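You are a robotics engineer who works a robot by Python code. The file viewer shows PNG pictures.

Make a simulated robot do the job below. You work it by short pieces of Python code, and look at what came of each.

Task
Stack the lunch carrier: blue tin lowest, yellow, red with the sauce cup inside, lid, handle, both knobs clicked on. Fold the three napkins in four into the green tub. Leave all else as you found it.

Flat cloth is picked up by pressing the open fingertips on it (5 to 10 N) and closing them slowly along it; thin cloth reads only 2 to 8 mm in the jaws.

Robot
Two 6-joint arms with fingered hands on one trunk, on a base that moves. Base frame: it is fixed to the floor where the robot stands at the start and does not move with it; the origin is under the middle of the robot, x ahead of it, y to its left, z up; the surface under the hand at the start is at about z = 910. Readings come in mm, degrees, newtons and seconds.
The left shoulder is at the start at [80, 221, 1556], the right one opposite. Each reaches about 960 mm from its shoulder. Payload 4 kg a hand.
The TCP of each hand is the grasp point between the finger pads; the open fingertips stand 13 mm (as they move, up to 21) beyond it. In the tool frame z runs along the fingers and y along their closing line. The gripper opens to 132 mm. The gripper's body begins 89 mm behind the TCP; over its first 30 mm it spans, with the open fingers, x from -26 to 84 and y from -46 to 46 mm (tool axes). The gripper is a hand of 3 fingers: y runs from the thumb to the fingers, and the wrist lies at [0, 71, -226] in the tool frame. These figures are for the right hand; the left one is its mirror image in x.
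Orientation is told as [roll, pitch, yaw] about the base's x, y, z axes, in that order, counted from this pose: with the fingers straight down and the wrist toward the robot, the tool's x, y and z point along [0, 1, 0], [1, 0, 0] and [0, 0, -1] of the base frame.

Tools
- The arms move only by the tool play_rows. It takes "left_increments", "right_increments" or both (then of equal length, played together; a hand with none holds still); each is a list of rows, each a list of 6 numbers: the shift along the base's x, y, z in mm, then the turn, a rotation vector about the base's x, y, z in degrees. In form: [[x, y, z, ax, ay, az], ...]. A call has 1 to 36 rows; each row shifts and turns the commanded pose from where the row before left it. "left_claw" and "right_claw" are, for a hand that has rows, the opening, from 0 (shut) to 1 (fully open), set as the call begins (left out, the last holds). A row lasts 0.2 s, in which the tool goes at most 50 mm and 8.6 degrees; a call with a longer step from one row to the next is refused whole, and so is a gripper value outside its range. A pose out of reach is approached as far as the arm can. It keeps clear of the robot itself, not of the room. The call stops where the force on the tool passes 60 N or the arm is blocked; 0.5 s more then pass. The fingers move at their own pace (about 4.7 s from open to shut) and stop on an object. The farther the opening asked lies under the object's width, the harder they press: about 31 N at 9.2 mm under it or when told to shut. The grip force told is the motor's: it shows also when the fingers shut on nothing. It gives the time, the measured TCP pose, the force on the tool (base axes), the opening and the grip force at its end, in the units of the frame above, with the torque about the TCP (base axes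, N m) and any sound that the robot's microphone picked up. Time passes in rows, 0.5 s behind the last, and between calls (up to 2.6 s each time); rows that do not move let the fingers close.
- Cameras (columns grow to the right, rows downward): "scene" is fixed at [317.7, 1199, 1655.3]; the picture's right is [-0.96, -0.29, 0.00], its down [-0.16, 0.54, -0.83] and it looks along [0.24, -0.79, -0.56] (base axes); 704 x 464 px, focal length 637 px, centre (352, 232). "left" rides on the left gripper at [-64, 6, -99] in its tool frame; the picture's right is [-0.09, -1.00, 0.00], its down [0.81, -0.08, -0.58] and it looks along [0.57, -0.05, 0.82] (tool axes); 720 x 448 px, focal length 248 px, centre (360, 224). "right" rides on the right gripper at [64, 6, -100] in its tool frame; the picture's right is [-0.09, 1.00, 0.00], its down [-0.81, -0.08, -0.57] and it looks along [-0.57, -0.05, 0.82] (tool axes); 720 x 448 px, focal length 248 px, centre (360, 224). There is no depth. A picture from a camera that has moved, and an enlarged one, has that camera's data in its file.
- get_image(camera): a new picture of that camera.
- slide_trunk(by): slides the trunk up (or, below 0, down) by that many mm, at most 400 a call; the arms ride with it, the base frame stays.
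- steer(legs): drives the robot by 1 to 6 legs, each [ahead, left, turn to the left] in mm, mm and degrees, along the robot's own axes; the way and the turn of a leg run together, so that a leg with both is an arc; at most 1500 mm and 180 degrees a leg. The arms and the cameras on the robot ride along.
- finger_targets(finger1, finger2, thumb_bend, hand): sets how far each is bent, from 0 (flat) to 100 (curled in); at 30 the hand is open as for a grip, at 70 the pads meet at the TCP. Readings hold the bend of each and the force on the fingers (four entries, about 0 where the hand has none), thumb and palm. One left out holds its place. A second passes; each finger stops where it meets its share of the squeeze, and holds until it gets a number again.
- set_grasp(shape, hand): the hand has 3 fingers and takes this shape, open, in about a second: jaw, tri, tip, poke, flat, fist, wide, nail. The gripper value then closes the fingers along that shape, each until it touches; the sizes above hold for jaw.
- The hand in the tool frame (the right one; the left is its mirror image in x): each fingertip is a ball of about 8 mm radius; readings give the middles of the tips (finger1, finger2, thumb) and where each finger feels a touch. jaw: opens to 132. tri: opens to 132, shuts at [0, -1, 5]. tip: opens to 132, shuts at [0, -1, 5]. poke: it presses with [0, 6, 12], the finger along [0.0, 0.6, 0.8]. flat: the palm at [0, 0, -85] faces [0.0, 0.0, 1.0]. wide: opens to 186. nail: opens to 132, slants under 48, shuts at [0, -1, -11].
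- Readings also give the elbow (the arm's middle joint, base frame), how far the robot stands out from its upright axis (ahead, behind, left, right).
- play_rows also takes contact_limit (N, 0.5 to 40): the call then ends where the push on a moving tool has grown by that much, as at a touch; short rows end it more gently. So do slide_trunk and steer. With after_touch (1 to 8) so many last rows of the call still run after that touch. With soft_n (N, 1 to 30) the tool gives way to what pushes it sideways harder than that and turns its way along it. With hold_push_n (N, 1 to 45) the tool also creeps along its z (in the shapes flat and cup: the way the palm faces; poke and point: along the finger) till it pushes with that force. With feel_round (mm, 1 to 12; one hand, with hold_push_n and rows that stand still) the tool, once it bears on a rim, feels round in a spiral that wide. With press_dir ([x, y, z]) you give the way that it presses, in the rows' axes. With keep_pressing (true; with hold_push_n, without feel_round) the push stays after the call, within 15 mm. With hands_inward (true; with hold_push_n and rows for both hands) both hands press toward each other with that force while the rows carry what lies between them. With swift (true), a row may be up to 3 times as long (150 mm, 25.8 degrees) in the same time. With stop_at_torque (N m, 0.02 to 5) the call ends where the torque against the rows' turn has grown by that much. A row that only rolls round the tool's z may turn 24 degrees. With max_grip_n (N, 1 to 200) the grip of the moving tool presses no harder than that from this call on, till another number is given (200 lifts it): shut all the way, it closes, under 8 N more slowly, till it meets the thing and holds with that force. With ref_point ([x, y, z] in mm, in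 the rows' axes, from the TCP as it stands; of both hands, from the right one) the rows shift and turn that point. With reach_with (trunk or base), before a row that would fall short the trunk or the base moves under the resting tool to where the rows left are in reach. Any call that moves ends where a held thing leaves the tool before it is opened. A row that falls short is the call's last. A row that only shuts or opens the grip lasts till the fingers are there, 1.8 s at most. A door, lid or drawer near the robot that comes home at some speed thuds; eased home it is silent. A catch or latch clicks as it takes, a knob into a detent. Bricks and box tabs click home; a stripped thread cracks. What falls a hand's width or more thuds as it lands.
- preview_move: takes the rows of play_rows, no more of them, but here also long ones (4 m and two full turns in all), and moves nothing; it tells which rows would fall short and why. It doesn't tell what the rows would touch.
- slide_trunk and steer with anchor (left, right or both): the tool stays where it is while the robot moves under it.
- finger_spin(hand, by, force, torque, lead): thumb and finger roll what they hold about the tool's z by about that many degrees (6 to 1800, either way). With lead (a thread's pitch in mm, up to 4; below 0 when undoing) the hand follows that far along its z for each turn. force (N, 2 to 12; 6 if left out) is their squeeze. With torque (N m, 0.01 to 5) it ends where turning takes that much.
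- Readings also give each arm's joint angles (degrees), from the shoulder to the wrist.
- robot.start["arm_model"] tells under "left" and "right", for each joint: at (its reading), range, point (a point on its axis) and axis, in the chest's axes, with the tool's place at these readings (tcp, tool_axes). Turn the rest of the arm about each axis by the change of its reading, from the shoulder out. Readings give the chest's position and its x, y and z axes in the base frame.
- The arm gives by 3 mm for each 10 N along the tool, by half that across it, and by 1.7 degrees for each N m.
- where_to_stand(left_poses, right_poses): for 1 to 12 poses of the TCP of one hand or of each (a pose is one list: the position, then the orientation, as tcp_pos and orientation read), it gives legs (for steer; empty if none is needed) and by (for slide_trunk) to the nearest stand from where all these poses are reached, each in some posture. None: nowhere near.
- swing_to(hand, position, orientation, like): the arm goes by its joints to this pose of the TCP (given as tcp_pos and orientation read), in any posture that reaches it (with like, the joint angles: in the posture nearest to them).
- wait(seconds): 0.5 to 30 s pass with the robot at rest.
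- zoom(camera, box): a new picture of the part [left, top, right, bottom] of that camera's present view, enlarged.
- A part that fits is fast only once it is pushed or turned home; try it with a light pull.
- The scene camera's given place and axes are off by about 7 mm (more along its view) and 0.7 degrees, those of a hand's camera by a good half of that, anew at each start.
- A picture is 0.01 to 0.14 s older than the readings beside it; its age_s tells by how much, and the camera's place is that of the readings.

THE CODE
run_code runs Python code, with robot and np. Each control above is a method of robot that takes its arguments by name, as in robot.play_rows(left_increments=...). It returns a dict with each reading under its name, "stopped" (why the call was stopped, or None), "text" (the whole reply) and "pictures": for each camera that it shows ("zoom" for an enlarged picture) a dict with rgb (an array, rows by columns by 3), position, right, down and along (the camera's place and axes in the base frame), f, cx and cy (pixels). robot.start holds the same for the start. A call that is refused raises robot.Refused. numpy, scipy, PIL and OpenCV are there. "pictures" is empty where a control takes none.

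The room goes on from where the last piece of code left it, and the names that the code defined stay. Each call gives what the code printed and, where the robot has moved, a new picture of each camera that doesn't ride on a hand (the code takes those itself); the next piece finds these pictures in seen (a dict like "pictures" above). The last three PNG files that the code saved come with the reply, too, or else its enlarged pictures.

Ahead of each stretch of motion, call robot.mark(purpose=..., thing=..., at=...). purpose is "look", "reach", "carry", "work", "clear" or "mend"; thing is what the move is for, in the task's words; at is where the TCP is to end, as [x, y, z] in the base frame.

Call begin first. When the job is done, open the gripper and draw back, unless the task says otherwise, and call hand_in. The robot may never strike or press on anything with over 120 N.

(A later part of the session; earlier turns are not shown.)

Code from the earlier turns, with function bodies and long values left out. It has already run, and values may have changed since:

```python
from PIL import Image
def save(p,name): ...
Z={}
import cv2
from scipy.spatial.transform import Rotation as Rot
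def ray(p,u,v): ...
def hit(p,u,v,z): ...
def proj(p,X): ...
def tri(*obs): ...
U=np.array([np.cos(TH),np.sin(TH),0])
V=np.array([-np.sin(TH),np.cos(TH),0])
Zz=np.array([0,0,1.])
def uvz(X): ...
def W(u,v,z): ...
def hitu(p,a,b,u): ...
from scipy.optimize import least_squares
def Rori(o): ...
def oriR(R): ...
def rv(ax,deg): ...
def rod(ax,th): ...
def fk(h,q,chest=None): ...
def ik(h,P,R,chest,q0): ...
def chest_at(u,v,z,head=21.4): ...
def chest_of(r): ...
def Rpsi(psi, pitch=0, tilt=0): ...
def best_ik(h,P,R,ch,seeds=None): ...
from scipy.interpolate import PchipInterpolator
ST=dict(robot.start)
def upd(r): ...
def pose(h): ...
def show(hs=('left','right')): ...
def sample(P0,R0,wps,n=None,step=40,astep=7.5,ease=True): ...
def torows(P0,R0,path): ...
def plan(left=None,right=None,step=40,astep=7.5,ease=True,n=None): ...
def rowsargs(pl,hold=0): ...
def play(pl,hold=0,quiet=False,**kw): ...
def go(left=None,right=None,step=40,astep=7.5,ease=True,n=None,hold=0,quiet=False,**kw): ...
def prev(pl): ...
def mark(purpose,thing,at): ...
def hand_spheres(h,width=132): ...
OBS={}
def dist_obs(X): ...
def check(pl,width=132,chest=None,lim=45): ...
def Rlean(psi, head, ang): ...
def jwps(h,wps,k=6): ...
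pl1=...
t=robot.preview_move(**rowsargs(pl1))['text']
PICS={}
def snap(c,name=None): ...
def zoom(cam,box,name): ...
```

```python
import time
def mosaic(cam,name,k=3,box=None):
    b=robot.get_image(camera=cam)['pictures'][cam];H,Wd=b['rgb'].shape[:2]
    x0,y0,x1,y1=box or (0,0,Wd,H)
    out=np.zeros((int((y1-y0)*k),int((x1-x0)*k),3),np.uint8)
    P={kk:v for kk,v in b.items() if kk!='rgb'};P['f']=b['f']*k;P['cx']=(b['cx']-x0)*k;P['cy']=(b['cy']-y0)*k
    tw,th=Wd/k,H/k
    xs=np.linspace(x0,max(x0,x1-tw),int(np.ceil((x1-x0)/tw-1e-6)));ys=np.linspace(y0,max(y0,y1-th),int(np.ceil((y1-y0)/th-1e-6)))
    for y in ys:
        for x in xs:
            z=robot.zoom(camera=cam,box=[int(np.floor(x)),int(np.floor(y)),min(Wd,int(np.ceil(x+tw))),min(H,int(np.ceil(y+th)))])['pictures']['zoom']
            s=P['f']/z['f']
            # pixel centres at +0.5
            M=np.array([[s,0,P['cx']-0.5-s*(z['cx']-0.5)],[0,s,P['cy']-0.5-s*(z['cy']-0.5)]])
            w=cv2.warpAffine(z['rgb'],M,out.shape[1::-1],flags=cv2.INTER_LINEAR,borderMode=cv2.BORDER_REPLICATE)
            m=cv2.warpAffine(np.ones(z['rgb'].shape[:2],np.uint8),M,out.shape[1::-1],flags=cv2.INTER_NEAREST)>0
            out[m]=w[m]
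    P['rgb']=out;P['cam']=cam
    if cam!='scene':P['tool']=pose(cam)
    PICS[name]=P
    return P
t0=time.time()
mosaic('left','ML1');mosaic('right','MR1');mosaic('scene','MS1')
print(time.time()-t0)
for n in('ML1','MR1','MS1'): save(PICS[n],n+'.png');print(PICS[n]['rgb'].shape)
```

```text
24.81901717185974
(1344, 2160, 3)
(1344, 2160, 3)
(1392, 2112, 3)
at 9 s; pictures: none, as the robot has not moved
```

View /workdir/runs/start0/ML1.png

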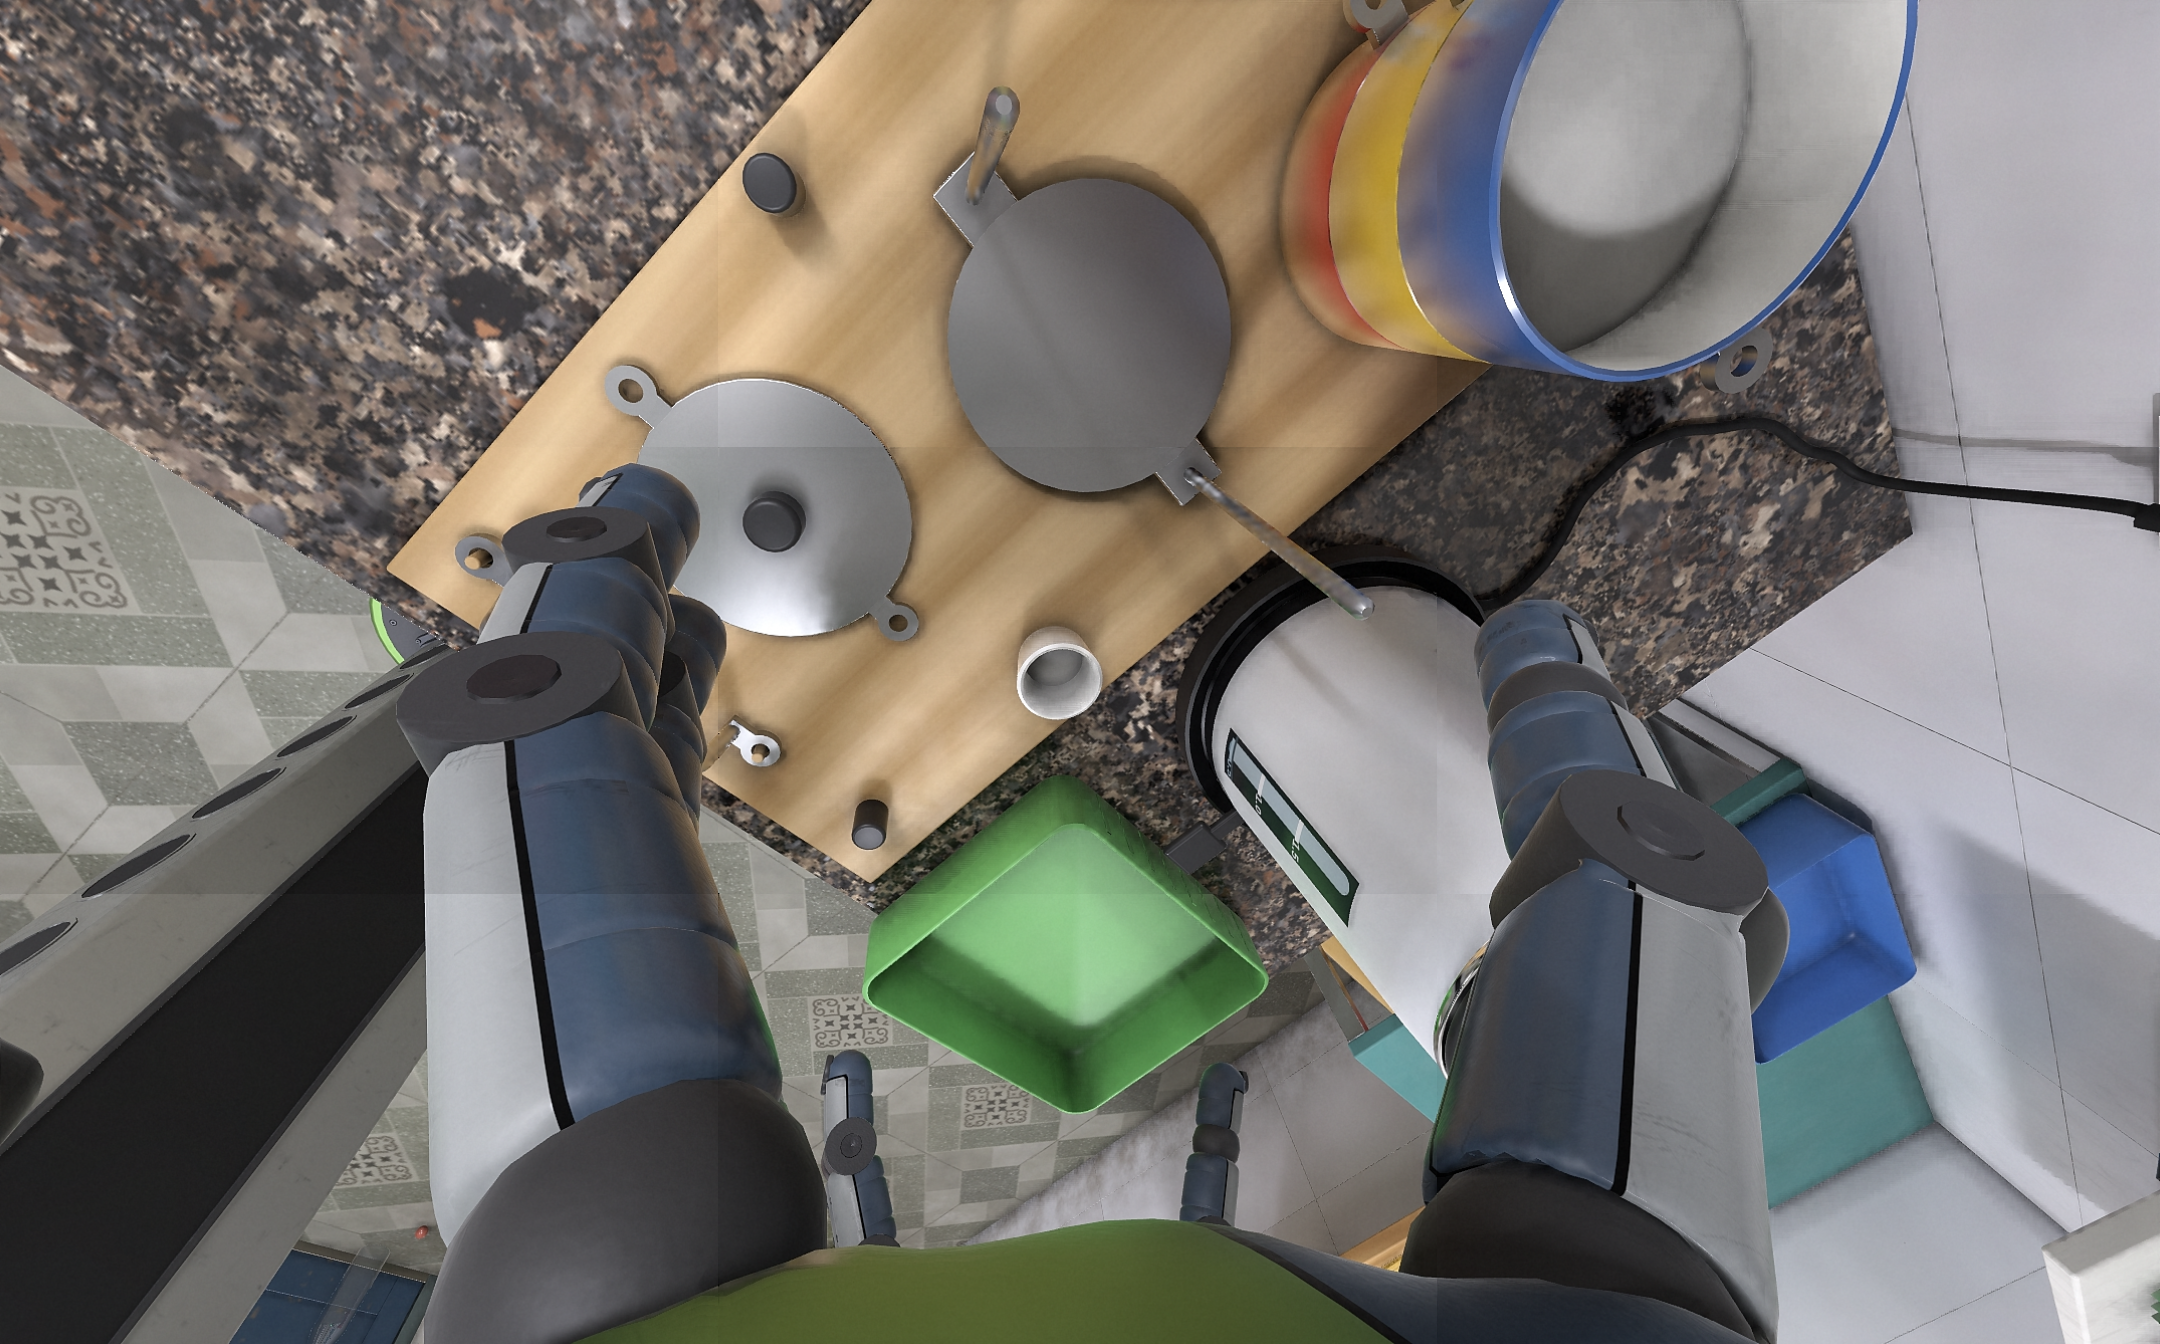

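View /workdir/runs/start0/MR1.png

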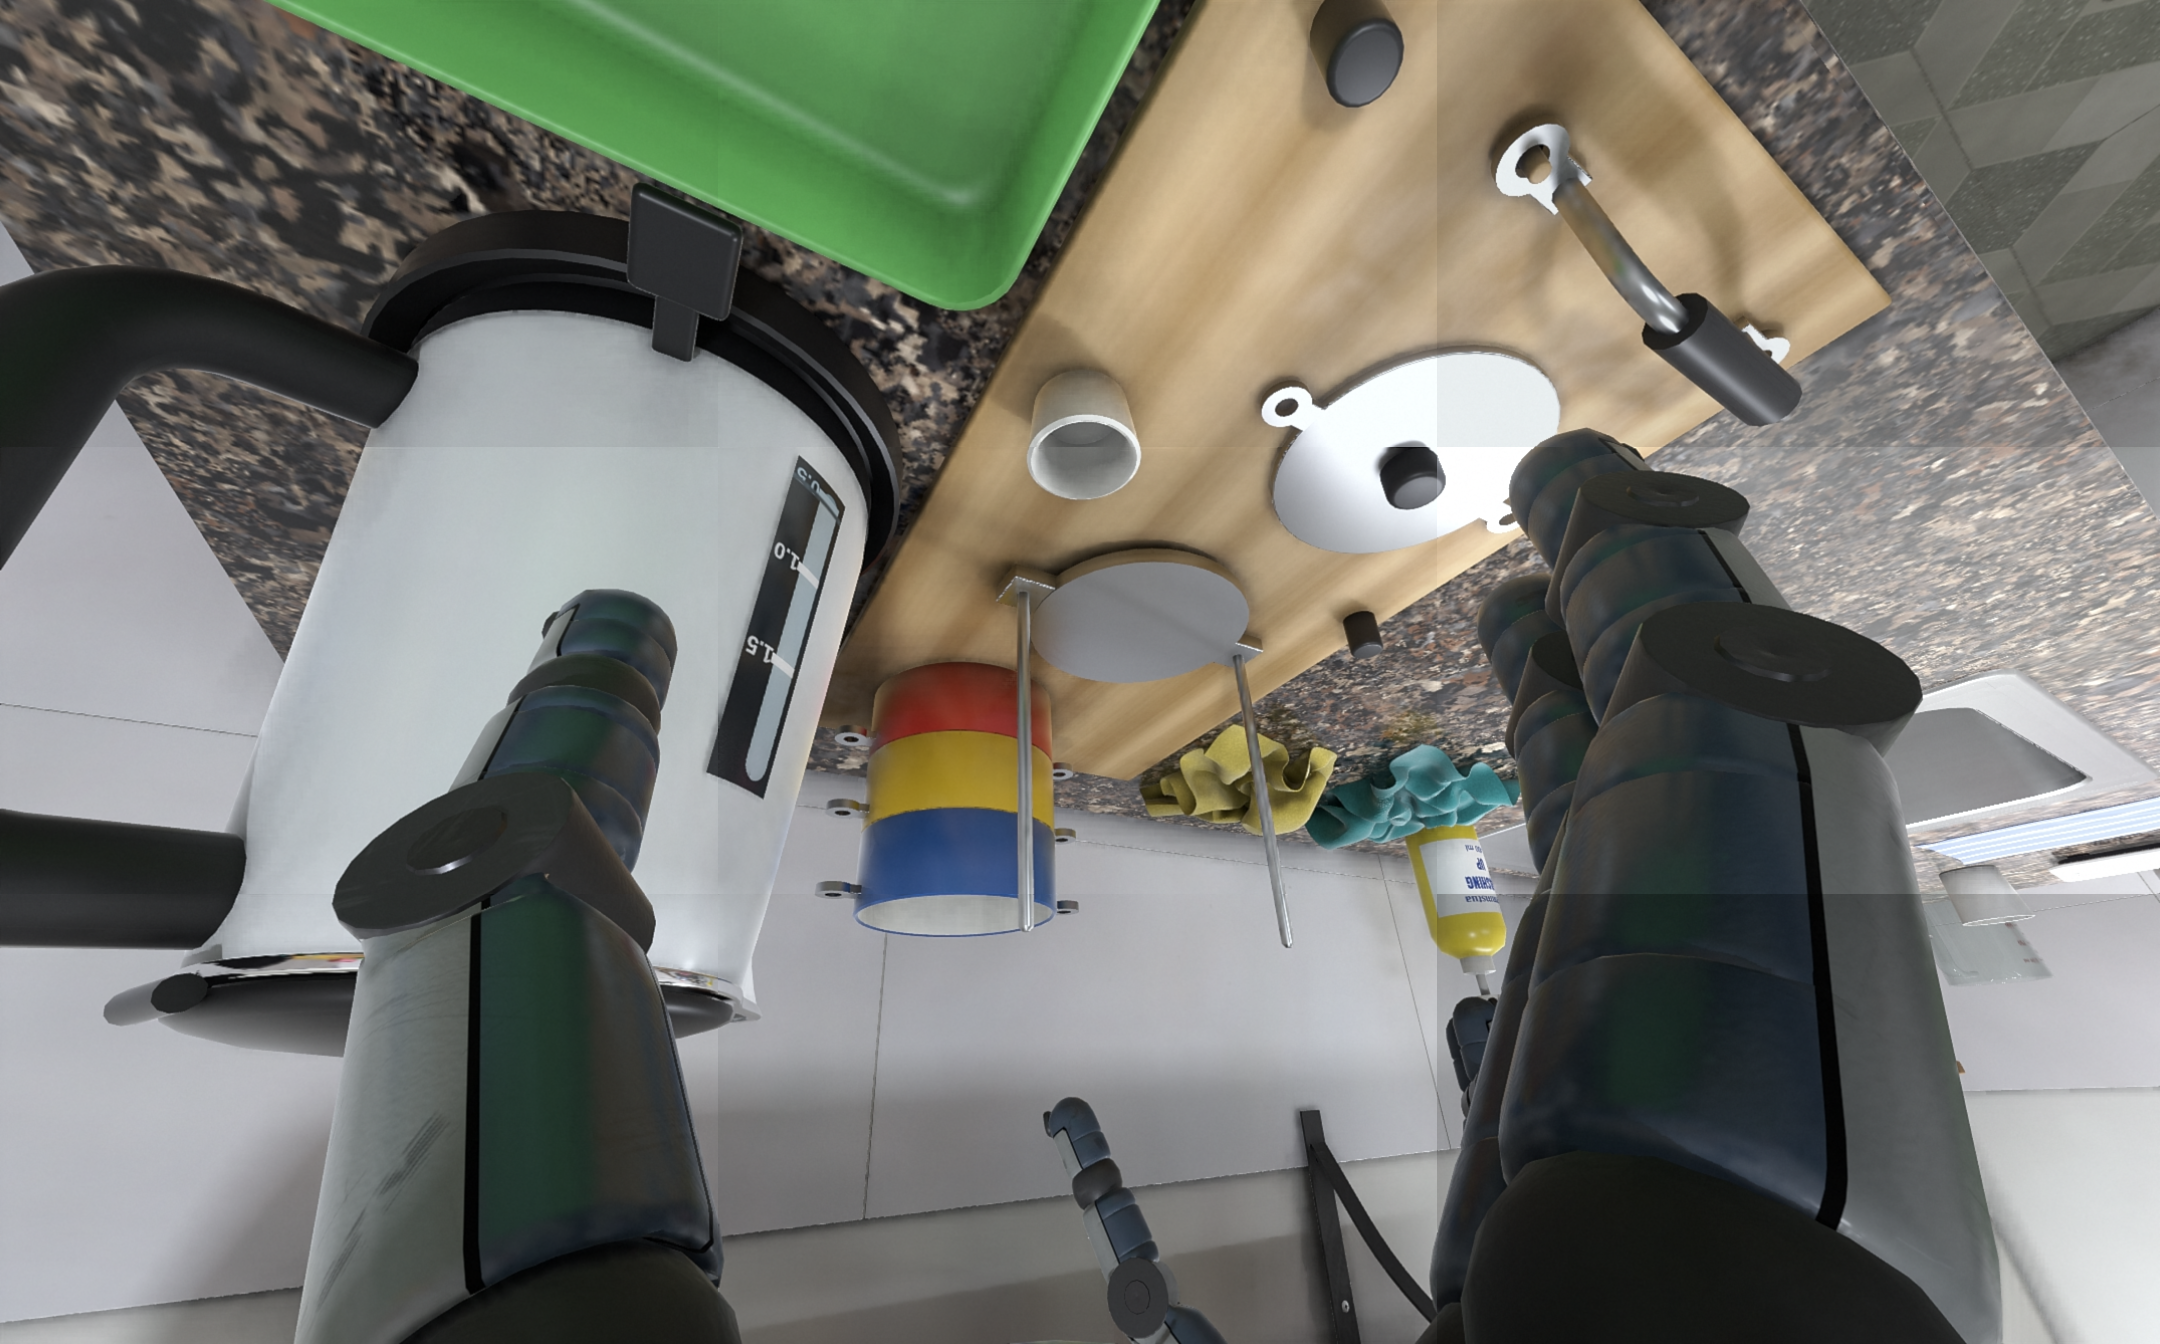

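```python
PICS.update(Z)
OB=[]
def add(img,sig=1.5,**pts):
    for n,(a,b) in pts.items(): OB.append((img,n,a,b,sig))
add('ML1',rodL=(1003,103),rodR=(1366,607),baseR=(1192,476),lidL=(630,390),lidR=(898,622),lidK=(772,522),knobL=(769,183),knobR=(869,833),cup=(1059,681),pegL=(478,559),pegR=(760,753),blueR=(1743,359),bNL=(387,568),bNR=(872,882))
add('MR1',rodR=(1027,929),rodL=(1287,945),baseR=(1023,591),baseL=(1238,654),lidR=(1286,406),lidK=(1418,488),knobL=(1368,650),knobR=(1365,64),cup=(1084,457),pegR=(1538,169),blueR=(833,891),blueL=(1066,909),yelR=(843,809),redR=(851,739),bNL=(1890,303),bFL=(1128,779),brk=(1310,1111))
add('z2',rodR=(329,35),rodL=(341,154),baseL=(349,388))
add('z3',lidR=(217,196),lidL=(271,401),lidK=(243,267),knobL=(26,389),knobR=(404,66),cup=(107,67),pegR=(444,169),pegL=(522,370),bNL=(620,428),bNR=(470,64))
add('z1',blueL=(304,197),yelL=(314,279),redL=(323,358))
add('S0',brk=(80.5,279))
add('z6',2,lidR=(525,75),lidK=(509,279),knobL=(291,394),baseL=(208,313),baseR=(140,73))
add('z5',2,yelR=(99,107),redR=(210,106),blueL=(176,408))
add('z9',2,knobR=(313,247),cup=(632,58),pegR=(160,71))
add('z4',2,bFL=(161,132))
CAL={c:np.zeros(6) for c in('left','right','scene')}
def camR(p): 
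    A=np.array([p['right'],p['down'],p['along']],float).T
    u,s,vt=np.linalg.svd(A);return u@vt
def corr(p,c=None,extra=None):
    c=CAL[p['cam']] if c is None else c
    if extra is not None: c=c+extra
    A=camR(p);B=A@Rot.from_rotvec(c[3:],degrees=True).as_matrix()
    q=dict(p);q['position']=np.array(p['position'])+A@c[:3];q['right'],q['down'],q['along']=B.T
    return q
def C(n): return corr(PICS[n])
def viewkey(n):
    p=PICS[n];return (p['cam'],)+tuple(np.round(np.array(p['position'])/1.0).astype(int))
FIX={}   # name -> (xyz, sigma)
PLANE=[] # (imgA,a,b,imgB,c,d,sig)
def ba(verbose=True):
    cnt={}
    for o in OB: cnt[o[1]]=cnt.get(o[1],0)+1
    names=sorted(n for n in cnt if cnt[n]>=2 or n in FIX)
    X0=np.array([FIX[n][0] if n in FIX else tri(*[(C(o[0]),o[2],o[3]) for o in OB if o[1]==n])[0] for n in names])
    imgs=sorted({o[0] for o in OB}|{o[0] for o in PLANE}|{o[3] for o in PLANE})
    views=sorted({viewkey(i) for i in imgs if PICS[i]['cam']!='scene'})
    cams=['left','right','scene']
    by={i:[(names.index(o[1]),o[2],o[3],o[4]) for o in OB if o[0]==i and o[1] in names] for i in imgs}
    by={i:np.array(v) for i,v in by.items() if v}
    pl={}
    for o in PLANE: pl.setdefault((o[0],o[3]),[]).append([o[1],o[2],o[4],o[5],o[6]])
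    pl={k:np.array(v) for k,v in pl.items()}
    nv=len(views)
    def hits(p,ab,z):
        d=p['along']+np.outer((ab[:,0]-p['cx'])/p['f'],p['right'])+np.outer((ab[:,1]-p['cy'])/p['f'],p['down'])
        return p['position']+d*((z-p['position'][2])/d[:,2])[:,None]
    def res(x,det=False):
        cal=dict(zip(cams,x[:18].reshape(3,6)));zt=x[18];ve=x[19:19+6*nv].reshape(-1,6);X=x[19+6*nv:].reshape(-1,3)
        cp={i:corr(PICS[i],cal[PICS[i]['cam']],None if PICS[i]['cam']=='scene' else ve[views.index(viewkey(i))]) for i in imgs}
        r=[];D={}
        for i,a in by.items():
            e=(proj(cp[i],X[a[:,0].astype(int)])-a[:,1:3]);r.append((e/a[:,3:4]).ravel());D[i]={names[int(k)]:ee.round(1).tolist() for k,ee in zip(a[:,0],e) if np.linalg.norm(ee)>2.5}
        for (i,j),a in pl.items():
            e=(hits(cp[i],a[:,:2],zt)-hits(cp[j],a[:,2:4],zt))[:,:2];r.append((e/a[:,4:5]).ravel());D[(i,j)]=(len(e),np.median(np.linalg.norm(e,axis=1)).round(2))
        for n in FIX: r.append((X[names.index(n)]-FIX[n][0])/FIX[n][1])
        for c in cams: r.append(cal[c]/(np.array([5,5,8,.5,.5,.5]) if c=='scene' else np.array([3,3,4,.35,.35,.35])))
        r.append((ve/np.array([.5,.5,.5,.08,.08,.08])).ravel());r.append([(zt-910)/10])
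        return (np.concatenate(r),D) if det else np.concatenate(r)
    x0=np.r_[np.concatenate([CAL[c] for c in cams]),910,np.zeros(6*nv),X0.ravel()]
    s=least_squares(res,x0,loss='soft_l1',f_scale=2,x_scale='jac')
    x=s.x
    for k,c in enumerate(cams): CAL[c]=x[6*k:6*k+6]
    cov=np.linalg.inv(s.jac.T@s.jac);sd=np.sqrt(np.diag(cov))
    PT=dict(zip(names,x[19+6*nv:].reshape(-1,3)))
    if verbose:
        for k,c in enumerate(cams): print(c,np.round(CAL[c],2).tolist(),'+-',np.round(sd[6*k:6*k+6],2).tolist())
        print('table',x[18],sd[18],'cost',s.cost,len(s.fun));print(res(x,True)[1])
        for n,s3 in zip(names,sd[19+6*nv:].reshape(-1,3)): print(n,uvz(PT[n]),s3,end=' | ')
        print()
    return PT,x[18]
PT,ZT=ba()
```

```text
left [-3.25, 3.09, -4.28, -0.1, -0.28, 0.06] +- [1.08, 1.31, 1.89, 0.2, 0.19, 0.18]
right [0.88, 2.9, 5.95, -0.26, 0.06, 0.2] +- [0.82, 1.83, 1.6, 0.2, 0.18, 0.17]
scene [-1.18, -3.29, 10.28, -0.56, -0.43, 0.25] +- [3.7, 3.83, 4.67, 0.18, 0.17, 0.19]
table 910.0 10.0 cost 25.441979359417164 159
{'ML1': {'bNL': [0.3, -2.5]}, 'MR1': {}, 'S0': {}, 'z1': {}, 'z2': {}, 'z3': {}, 'z4': {}, 'z5': {'blueL': [0.5, 2.5]}, 'z6': {'lidK': [-0.2, 4.0], 'baseR': [-0.6, -2.7]}, 'z9': {}}
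bFL [920.7 120.6 917.1] [1.9 2.1 2.5] | bNL [424.3 118.  917.1] [1.2 1.3 2.1] | bNR [ 424.8 -151.9  914.4] [1.  2.1 2.7] | baseL [707.8  56.8 926.9] [1.1 1.2 2.1] | baseR [708.  -85.6 926.9] [0.9 0.7 2.2] | blueL [ 847.6   11.9 1047.8] [1.3 1.3 2.1] | blueR [ 849.2 -129.7 1048. ] [1.2 0.9 2.2] | brk [1017.7  365.4 1169.7] [2.4 3.  2.9] | cup [ 599.3 -114.4  946.1] [0.6 0.6 2.1] | knobL [654.5 102.9 940.2] [0.9 0.9 2. ] | knobR [ 465.3 -115.2  938.4] [0.7 0.8 2.2] | lidK [558.5  24.5 934.2] [0.8 0.9 2.1] | lidL [557.4  95.5 921.7] [1.  1.  2.2] | lidR [559.1 -45.9 921.9] [0.7 0.7 2.1] | pegL [458.7  93.9 928.4] [1.1 1.2 2.2] | pegR [459.8 -47.  928.4] [0.8 0.9 2.1] | redR [ 849.3 -129.6  957.8] [2.9 1.5 2.5] | rodL [ 707.7   55.9 1090.4] [0.9 0.7 2.1] | rodR [ 708.9  -84.3 1091. ] [0.7 0.7 2. ] | yelR [ 847.8 -129.7 1002.9] [2.6 1.4 2.2] |
at 9 s; pictures: none, as the robot has not moved
```

```python
def rect(p,u0,u1,v0,v1,z,s=1.0):
    # top view: rows from far (u1) to near (u0), columns from left (v1) to right (v0)
    uu=u1-(np.arange(int((u1-u0)*s))+.5)/s;vv=v1-(np.arange(int((v1-v0)*s))+.5)/s
    G=uu[:,None,None]*U+vv[None,:,None]*V+Zz*z
    xy=proj(p,G).astype(np.float32)-0.5
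    w=(G-p['position'])@np.array(p['along'])
    xy[w<=1]=-10
    return cv2.remap(p['rgb'],xy[...,0],xy[...,1],cv2.INTER_LINEAR)
def granite(a,b,box,z=None,s=1.5,win=22,thr=0.7,sig=0.8):
    z=z or ZT;u0,u1,v0,v1=box
    A,B=[cv2.GaussianBlur(cv2.cvtColor(rect(C(n),*box,z,s),cv2.COLOR_RGB2GRAY).astype(np.float32),(0,0),1.2) for n in(a,b)]
    A,B=[np.log(I+20)-cv2.GaussianBlur(np.log(I+20),(0,0),8) for I in(A,B)]
    out=[];S=10
    for i in range(win+S,A.shape[0]-win-S,win*2):
        for j in range(win+S,A.shape[1]-win-S,win*2):
            t=A[i-win:i+win,j-win:j+win]
            if t.std()<0.05: continue
            m=cv2.matchTemplate(B[i-win-S:i+win+S,j-win-S:j+win+S],t,cv2.TM_CCOEFF_NORMED)
            _,mx,_,(x,y)=cv2.minMaxLoc(m)
            if mx<thr or not(0<x<2*S and 0<y<2*S): continue
            if np.sort(m[np.hypot(*np.meshgrid(np.arange(2*S+1)-x,np.arange(2*S+1)-y))>5])[-1]>mx*0.75: continue
            dx=x-S+0.5*(m[y,x-1]-m[y,x+1])/(m[y,x-1]-2*mx+m[y,x+1]);dy=y-S+0.5*(m[y-1,x]-m[y+1,x])/(m[y-1,x]-2*mx+m[y+1,x])
            pa=proj(C(a),W(u1-i/s,v1-j/s,z));pb=proj(C(b),W(u1-(i+dy)/s,v1-(j+dx)/s,z))
            out.append((a,pa[0],pa[1],b,pb[0],pb[1],sig))
    return out
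ZT=906
for a,b in [('ML1','MS1'),('MR1','MS1'),('ML1','MR1'),('L0','MS1'),('L0','ML1'),('R0','ML1'),('R0','MR1')]:
    m=granite(a,b,(390,1020,-420,500));PLANE+=m;print(a,b,len(m))
PT,ZT=ba()
s0=C('S0')
print([uvz(hitu(s0,a,b,1020)) for a,b in[(0,148),(70,62)]])
print([uvz(hit(s0,a,b,1385)) for a,b in [(261,157),(272,0),(0,170)]], uvz(hitu(s0,261,177,uvz(hit(s0,261,157,1385))[0])))
ml=C('ML1');print('wall',[uvz(hit(ml,a,b,ZT)) for a,b in[(1852,232),(1912,533),(1660,710),(0,368),(870,912)]])
def fitcirc(views,c0,r0,z0=None):
    def res(x):
        r=[]
        for p,pts in views:
            for a,b in pts:
                X=uvz(hit(p,a,b,x[3] if z0 is None else z0));r.append(np.hypot(X[0]-x[0],X[1]-x[1])-x[2])
        return r
    s=least_squares(res,[c0[0],c0[1],r0,c0[2]]);return s.x,np.round(s.fun,1)
print(fitcirc([(ml,[(1547,0),(1502,120),(1489,210),(1501,300),(1560,368),(1620,381),(1720,353),(1800,286),(1870,185),(1918,40)]),(C('z1'),[(190,122),(430,100),(300,168),(385,152)]),(C('MR1'),[(855,916),(950,936),(1057,910)])],(848,-59,1060),58))
```

```text
ML1 MS1 27
MR1 MS1 2
ML1 MR1 13
L0 MS1 0
L0 ML1 5
R0 ML1 15
R0 MR1 4
left [-4.0, 2.9, -5.04, -0.14, -0.17, 0.29] +- [0.64, 1.12, 1.67, 0.11, 0.11, 0.14]
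right [1.26, 2.7, 5.73, -0.28, -0.04, 0.3] +- [0.6, 1.42, 1.39, 0.11, 0.14, 0.11]
scene [-0.89, 3.19, 11.11, -0.19, -0.45, 0.42] +- [3.02, 1.86, 3.61, 0.06, 0.13, 0.1]
table 911.0635820232525 1.734726464759112 cost 53.61271616455893 291
{'ML1': {'lidK': [0.3, 4.6], 'knobR': [0.2, 3.1], 'pegL': [-1.0, 2.6], 'pegR': [-0.7, 4.0]}, 'MR1': {'blueL': [-2.8, 0.6]}, 'S0': {'brk': [-1.1, -2.9]}, 'z1': {}, 'z2': {}, 'z3': {'lidK': [0.9, 2.5], 'knobR': [-0.1, 2.5], 'cup': [-0.1, 3.4], 'pegR': [1.2, 2.2], 'pegL': [-2.1, 1.3]}, 'z4': {}, 'z5': {}, 'z6': {'lidK': [-0.8, 3.2], 'baseL': [1.3, -2.3]}, 'z9': {}, ('ML1', 'MS1'): (27, np.float64(0.22)), ('MR1', 'MS1'): (2, np.float64(0.24)), ('ML1', 'MR1'): (13, np.float64(0.26)), ('L0', 'ML1'): (5, np.float64(0.16)), ('R0', 'ML1'): (15, np.float64(0.46)), ('R0', 'MR1'): (4, np.float64(0.67))}
bFL [920.5 119.4 917.8] [1.7 1.9 2.2] | bNL [424.9 118.4 917.6] [1.  1.  1.8] | bNR [ 425.8 -150.2  917. ] [0.9 1.8 2.2] | baseL [707.7  56.1 927.9] [1.  1.1 1.9] | baseR [708.3 -85.7 926.7] [0.9 0.7 1.9] | blueL [ 847.3   10.6 1048.3] [1.1 1.2 1.9] | blueR [ 849.9 -130.5 1048. ] [1.1 0.9 1.9] | brk [1018.   363.9 1169.9] [2.1 2.8 2.4] | cup [ 599.3 -114.4  946.8] [0.6 0.6 1.9] | knobL [655.  103.  941.1] [0.9 0.7 1.8] | knobR [ 465.  -115.1  939.1] [0.6 0.7 1.9] | lidK [558.6  24.4 934.9] [0.7 0.8 1.9] | lidL [558.3  95.8 922.9] [0.9 0.8 1.9] | lidR [559.  -46.1 922.7] [0.6 0.6 1.8] | pegL [459.7  94.4 929.2] [1.1 1.  1.9] | pegR [459.8 -46.9 929. ] [0.7 0.7 1.8] | redR [ 849.  -130.2  957.8] [2.8 1.4 2.2] | rodL [ 708.    56.3 1090.8] [0.8 0.6 1.9] | rodR [ 708.9  -84.5 1091.1] [0.7 0.7 1.8] | yelR [ 847.4 -130.4 1002.9] [2.5 1.3 2. ] | 
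[array([1020. ,  434.8, 1378.1]), array([1020. ,  204.1, 1378.7])]
[array([ 775.7,  490.5, 1385. ]), array([ 777.7,  -29.1, 1385. ]), array([ 997.2,  491.9, 1385. ])] [ 775.7  511.3 1376.7]
wall [array([1022.5, -221.8,  911.1]), array([1022. , -425.2,  911.1]), array([ 852.7, -427.5,  911.1]), array([401.1, 242.8, 911.1]), array([ 403.4, -168.9,  911.1])]
(array([ 847.8,  -59.8,   57.8, 1056.5]), array([ 0.2, -1.1, -0.8,  0.2,  0. , -0.4,  0.6,  0.6,  0.8,  1.3, -0.5,  0.1, -0.8,  1.7, -2.1, -0.6,  0.7]))
at 9 s; pictures: none, as the robot has not moved
```

```python
def crops(items,name,half=30,k=3,cols=8):
    T=[]
    for img,lab,a,b,*rest in items:
        I=PICS[img]['rgb'];M=np.array([[k,0,half*k-k*a+(k-1)/2],[0,k,half*k-k*b+(k-1)/2]],float)
        t=cv2.warpAffine(I,M,(2*half*k,2*half*k),flags=cv2.INTER_CUBIC)
        c=half*k
        for d in((-c,0,-6,0),(6,0,c,0),(0,-c,0,-6),(0,6,0,c)): cv2.line(t,(c+d[0],c+d[1]),(c+d[2],c+d[3]),(0,255,0),1)
        cv2.putText(t,img+' '+lab,(2,12),0,0.42,(255,0,255),1);T.append(t)
    while len(T)%cols: T.append(np.zeros_like(T[0]))
    Image.fromarray(np.vstack([np.hstack(T[i:i+cols]) for i in range(0,len(T),cols)])).save(name+'.png')
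crops([o for o in OB if o[0] in('ML1','MR1')],'cr',half=32,k=2)
for m,b in(('ML1','L1'),('MR1','R1'),('MS1','S0')):
    A=cv2.cvtColor(cv2.resize(PICS[m]['rgb'],None,fx=1/3,fy=1/3,interpolation=cv2.INTER_AREA),cv2.COLOR_RGB2GRAY).astype(np.float32);B=cv2.cvtColor(PICS[b]['rgb'],cv2.COLOR_RGB2GRAY).astype(np.float32)
    print(m,[np.round(cv2.phaseCorrelate(A[y:y+128,x:x+200],B[y:y+128,x:x+200],cv2.createHanningWindow((200,128),cv2.CV_32F))[0],2).tolist() for y in(10,160,315) for x in(20,255,490)])
```

```text
ML1 [[0.0, -0.01], [-0.42, 0.04], [-0.06, -0.03], [-0.1, 0.11], [-0.06, 0.2], [-0.05, -0.02], [-0.05, 0.22], [-0.03, 0.19], [-0.33, -0.02]]
MR1 [[0.03, -0.12], [-0.05, 0.02], [0.08, 0.08], [-0.02, 0.1], [-0.04, 0.32], [-0.18, 0.16], [-0.11, 0.06], [0.15, 0.25], [-0.34, 0.11]]
MS1 [[0.03, 0.08], [1.14, -1.26], [0.72, -0.37], [0.06, -0.06], [0.25, 0.02], [-0.14, -0.09], [0.03, -0.06], [-0.0, -0.02], [-0.06, 0.01]]
at 9 s; pictures: cr.png
```

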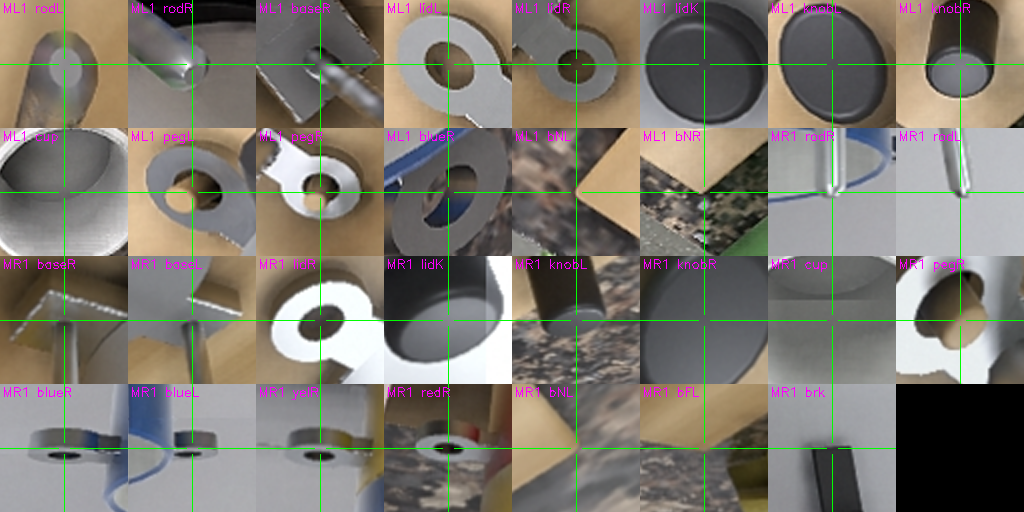

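```python
def setob(img,sig=1.5,**pts):
    global OB
    OB[:]=[o for o in OB if not(o[0]==img and o[1] in pts)];add(img,sig,**pts)
setob('ML1',rodR=(1368,608.5),rodL=(1004,103.5),knobR=(869.5,838),pegL=(473.5,563),pegR=(760,759.5),lidK=(772,526.5),lidR=(898.5,624),knobL=(768.5,184.5),lidL=(631.5,391))
setob('MR1',blueR=(833.5,895),blueL=(1065,912.5),yelR=(843.5,813),lidK=(1418,495),knobL=(1370,653),pegR=(1538.5,175.5),rodR=(1028.5,930.5),rodL=(1288.5,946.5),lidR=(1287,407.5),baseR=(1023.5,593.5))
PT,ZT=ba()
OBS.update(shelf=('box',(775,-500,1355),(1020,490,1380)),wall=('box',(1020,-2000,0),(1100,2000,2500)),kettle=('cyl',695,-250,80,910,1170),
  rodR=('cyl',709,-84.5,3,920,1091),rodL=('cyl',708,56.3,3,920,1091),stack=('cyl',848,-60,58,920,1057),handle=('box',(450,-58,920),(470,105,985)),
  counter=('box',(402,-427,0),(1020,1500,911)))
_hs=hand_spheres
def hand_spheres(h,width=132):
    S=_hs(h,width);S[-1]=(S[-1][0],45);return S
pl=plan(left=[(W(745,-45,1128),Rlean(135,0,15)),(W(810,-58,1098),Rlean(135,0,14)),(W(846,-60,1078),Rlean(135,0,10))])
check(pl)
t=robot.preview_move(**rowsargs(pl))['text'];print(t)
```

```text
left [-4.33, 3.07, -5.64, -0.15, -0.14, 0.26] +- [0.64, 1.13, 1.67, 0.11, 0.11, 0.14]
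right [0.86, 3.33, 5.39, -0.19, 0.01, 0.33] +- [0.6, 1.43, 1.4, 0.11, 0.14, 0.11]
scene [-0.96, 2.34, 9.19, -0.21, -0.44, 0.41] +- [3.02, 1.85, 3.55, 0.06, 0.13, 0.1]
table 911.3488144849864 1.7467951761668041 cost 37.4577905812755 291
{'ML1': {}, 'MR1': {'baseL': [-0.3, 2.7]}, 'S0': {}, 'z1': {}, 'z2': {}, 'z3': {'cup': [-0.0, 3.9]}, 'z4': {}, 'z5': {'blueL': [-0.5, 2.6]}, 'z6': {'lidK': [-1.3, 5.7], 'baseL': [1.6, -2.8]}, 'z9': {}, ('ML1', 'MS1'): (27, np.float64(0.13)), ('MR1', 'MS1'): (2, np.float64(0.18)), ('ML1', 'MR1'): (13, np.float64(0.15)), ('L0', 'ML1'): (5, np.float64(0.16)), ('R0', 'ML1'): (15, np.float64(0.53)), ('R0', 'MR1'): (4, np.float64(0.41))}
bFL [920.6 119.3 917.4] [1.7 1.9 2.2] | bNL [424.5 118.4 917.9] [1.  1.  1.8] | bNR [ 425.5 -150.3  917.4] [0.9 1.8 2.3] | baseL [707.6  56.  928.1] [1.  1.2 2. ] | baseR [708.2 -85.6 927.8] [0.9 0.7 1.9] | blueL [ 847.7   10.8 1049.3] [1.1 1.1 1.9] | blueR [ 849.4 -129.9 1049.4] [1.1 0.8 1.9] | brk [1018.6  364.1 1169.5] [2.1 2.7 2.4] | cup [ 599.1 -114.6  946.9] [0.6 0.6 1.9] | knobL [654.7 103.1 942. ] [0.9 0.7 1.8] | knobR [ 464.7 -115.7  940.2] [0.6 0.7 1.8] | lidK [558.8  24.5 936.9] [0.7 0.7 1.8] | lidL [558.   95.4 922.9] [0.9 0.8 1.9] | lidR [558.8 -46.2 923.6] [0.6 0.6 1.8] | pegL [458.7  94.8 930.6] [1.  0.9 1.9] | pegR [460.  -47.1 931. ] [0.7 0.7 1.8] | redR [ 848.9 -130.4  958. ] [2.8 1.4 2.2] | rodL [ 707.9   56.4 1091.5] [0.8 0.6 1.9] | rodR [ 708.8  -84.5 1092. ] [0.7 0.7 1.8] | yelR [ 847.5 -130.1 1004.2] [2.5 1.3 2. ] | 
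left 7 rows; joint margin 16 err 0.0 q [4, 46, 0, 63, 17, -64, 148] {'shelf': (21, 6, 19), 'rodL': (34, 2, 0), 'stack': (9, 6, 5)}
every row is in reach
left fingertips at the last pose, as now bent (base frame): [[748.0, 294.0, 1065.0], [739.0, 272.0, 1062.0], [878.0, 223.0, 1082.0]]
at 9 s; pictures: scene
```

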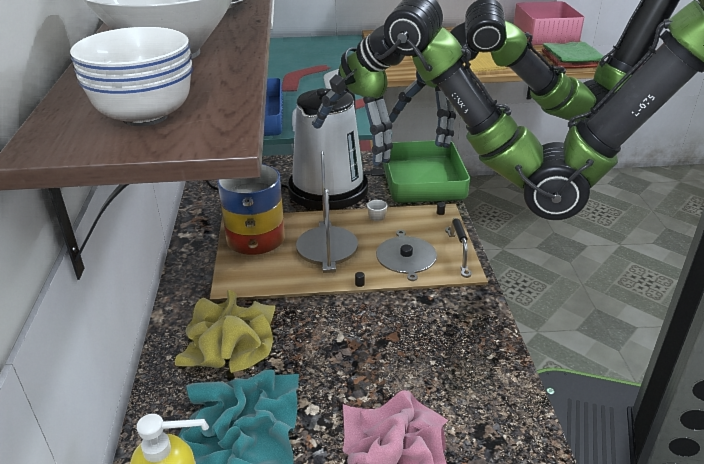

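```python
mark('reach','blue tin',W(848,-60,1037))
play(pl)
l=snap('left','L2');snap('right','R2')
def circ(c,r,n=60): a=np.linspace(0,2*np.pi,n);return np.array(c)+r*np.stack([np.cos(a),np.sin(a),0*a],1)
def overlay(n,curves=(),pts=(),name=None):
    p=C(n);I=p['rgb'].copy()
    for c in curves:
        for q in proj(p,c):
            if np.all(np.abs(q)<5000): cv2.circle(I,(int(q[0]),int(q[1])),0,(0,255,0),-1)
    for X in pts:
        q=proj(p,X)
        if np.all(np.abs(q)<5000): cv2.drawMarker(I,(int(q[0]),int(q[1])),(255,0,255),cv2.MARKER_CROSS,9,1)
    Image.fromarray(I).save((name or n)+'.png')
overlay('L2',[circ(W(848,-60,1057.5),58,200)],[PT['blueL'],PT['blueR'],PT['rodR'],PT['rodL']])
zoom('right',[250,250,430,448],'R2z');PICS['R2z']=Z['R2z']
```

```text
left uvz [ 846.4  -59.2 1077.2] tilt,pitch,psi [ -7.1   6.9 134.3] F [ 1.7 -2.6 -6. ] T [28. -8. 22.] w 132.0 gf 0.0 q [4, 45, 0, 64, 17, -65, 148]
at 11 s; pictures: scene, R2.png, L2.png, R2z.png
```

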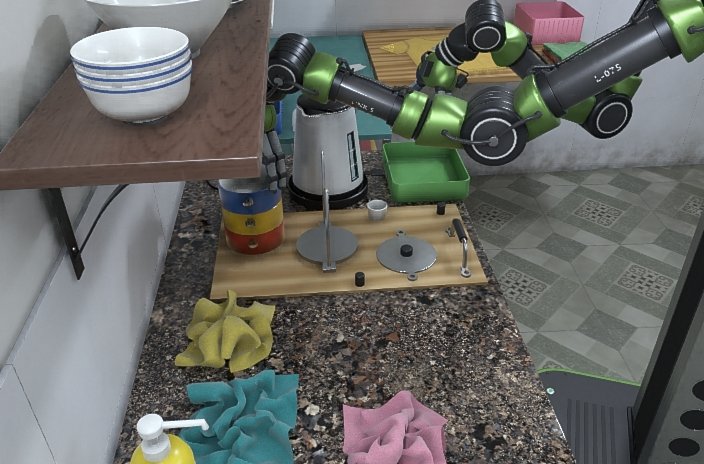

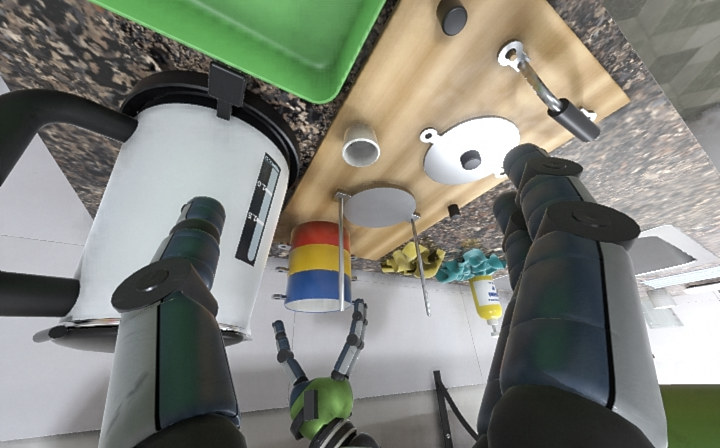

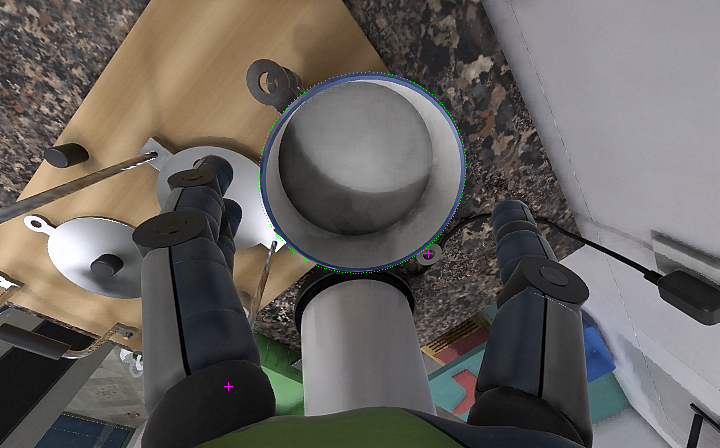

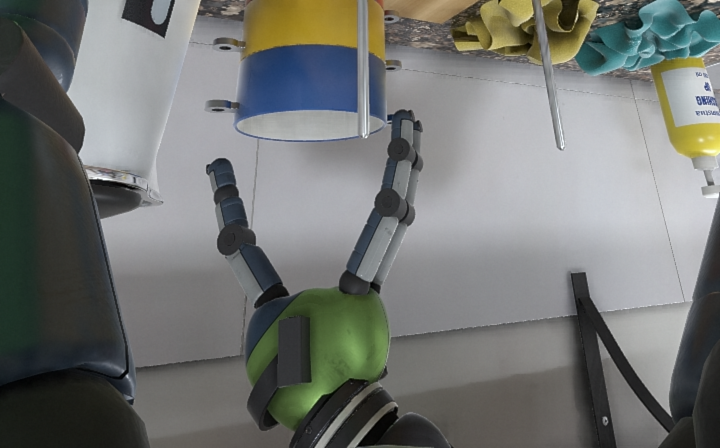

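```python
mosaic('left','ML2',3,(0,0,720,299))
go(left=[(W(848,-60,1062),Rlean(135,0,3)),(W(848.3,-59.8,1037),Rpsi(135))],step=15,astep=3)
F0=np.array(ST['left_wrist_force'])
def grip(h,val,n=6,**kw):
    r=upd(robot.play_rows(**{h+'_increments':[[0]*6]*n,h+'_claw':val},**kw));show([h]);return r
grip('left',0.0,3,max_grip_n=20)
print(ST['text'])
mosaic('left','ML3',3,(120,0,600,448));save(PICS['ML3'],'ML3.png')
```

```text
left uvz [ 848.1  -60.4 1036.8] tilt,pitch,psi [  0.1  -0.1 135.1] F [ 3.  -3.5 -4.3] T [42. 27. 16.] w 132.0 gf 0.0 q [5, 53, 0, 45, 20, -63, 148]
left uvz [ 848.   -60.3 1036.9] tilt,pitch,psi [  0.1  -0.2 135.1] F [ 3.8 -3.2 -4.4] T [45. 46. 11.] w 118.0 gf 20.1 q [5, 53, 0, 45, 20, -63, 148]
time_s: 14.1
left_tcp_pos: [811.5, 253.3, 1036.9]
left_orientation: [0.1, -0.2, 156.5]
left_wrist_force: [4.7, -1.6, -4.4]
left_mean force: [4.16, -1.92, -4.54]
left_ft_torque: [0.25, 0.59, 0.11]
left_grip_width: 118.0
left_finger_force: 20.1
left_shape: jaw
left_bend: [37.0, 38.0, 32.0]
left_finger forces: [11.4, 10.5, 0.0, 0.0, 22.3, 0.0]
left_fingertips: [[-11.8, 62.1, 6.2], [11.8, 60.9, 5.8], [0.2, -68.9, 5.8]]
left_touch: [[-10.8, 57.7, 4.6], [10.3, 55.1, 5.2], [-1.1, -57.5, -20.2]]
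left_joint angles: [5.2, 53.0, 0.0, 44.9, 20.2, -63.1, 147.8]
left_elbow: [401.0, 250.0, 1256.0]
right_tcp_pos: [541.7, 24.1, 1086.2]
right_orientation: [-25.0, -0.1, 146.6]
right_wrist_force: [0.8, 6.1, 3.5]
right_mean force: [1.08, 6.43, 3.45]
right_ft_torque: [-0.91, 0.41, -0.08]
right_grip_width: 132.0
right_finger_force: 0.0
right_shape: jaw
right_bend: [30.0, 30.0, 30.0]
right_finger forces: [0.1, 0.0, 0.1, 0.0, 0.0, 0.1]
right_fingertips: [[11.9, 73.9, 4.8], [-11.5, 73.7, 5.4], [0.0, -74.7, 4.2]]
right_joint angles: [-30.4, 12.8, 0.0, 118.6, -25.7, -91.6, -117.1]
right_elbow: [184.0, -160.0, 1094.0]
left joints allow a turn about the tool's z of: [30.0, -20.0]
trunk travel left (down, up): [-703.0, 137.0]
robot x, y, heading: [1.4, -2.0, 0.0]
stands out: [890.0, 290.0, 340.0, 320.0]
chest position: [4.6, 0.9, 1451.3]
chest axes: [[1.0, 0.0, -0.0032], [0.0, 1.0, -0.0006], [0.0032, 0.0006, 1.0]]
at 14 s; pictures: scene, ML3.png
```

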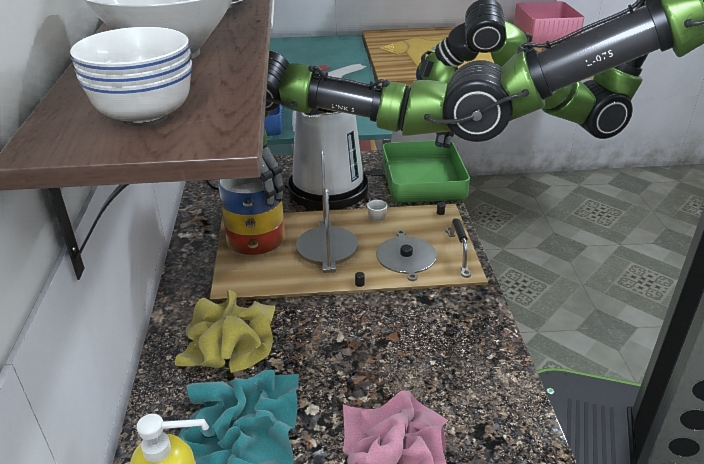

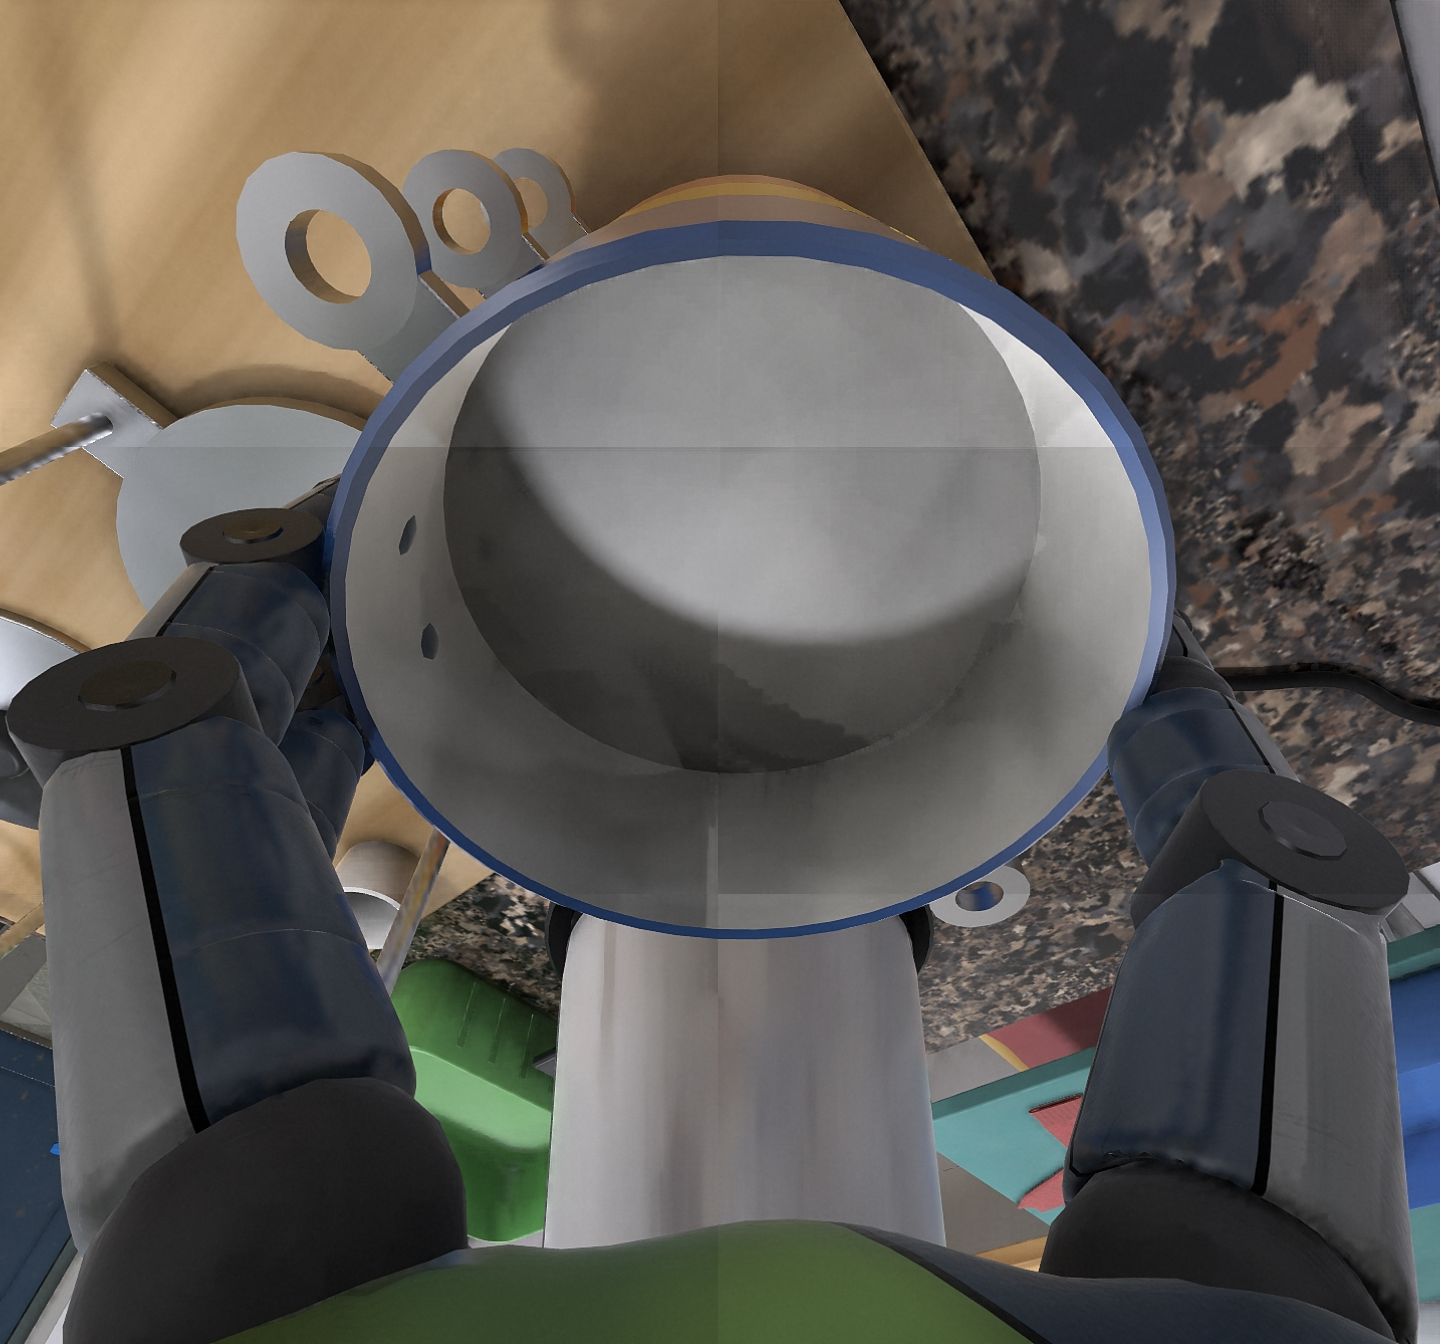

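```python
ml=C('ML3')
print(uvz(hit(ml,328.5,256.5,1049.3)),uvz(hit(ml,982,897,1049.3)),uvz(hit(ml,462,221,1004.3)))
P,R=pose('left')
def carry_to_frame(z0):
    return [(W(848,-60,z0+18),Rpsi(135)),(W(808,-30,max(z0+24,1000+0*z0) if z0>1000 else z0+45),Rpsi(135)),(W(780,-16,1076),Rpsi(135)),(W(757,-14,1108),Rpsi(135)),(W(730,-14,1110),Rpsi(134.6)),(W(708.4,-14,1098),Rpsi(134.5))]
pl=plan(left=carry_to_frame(1037),step=18)
ob=OBS.pop('stack');check(pl,118);OBS['stack']=ob
print(uvz(np.array([p for p,_ in pl['left']])))
```

```text
[ 846.8   12.1 1049.3] [ 848.9 -131.3 1049.3] [ 848.1   11.  1004.3]
left 12 rows; joint margin 16 err 0.0 q [6, 31, 0, 96, 19, -91, 156] {'shelf': (21, 7, 19), 'rodR': (40, 11, 10), 'rodL': (8, 8, 0)}
[[ 848.   -60.2 1046.7]
 [ 841.4  -54.3 1057.6]
 [ 827.5  -43.3 1058.7]
 [ 813.1  -33.1 1060.1]
 [ 798.2  -24.7 1064.4]
 [ 784.2  -17.8 1072.7]
 [ 773.2  -14.2 1085.7]
 [ 764.9  -14.  1101.4]
 [ 749.9  -13.8 1108.9]
 [ 732.2  -14.  1110. ]
 [ 715.8  -14.  1104.3]
 [ 708.4  -14.  1098. ]]
at 14 s; pictures: none, as the robot has not moved
```

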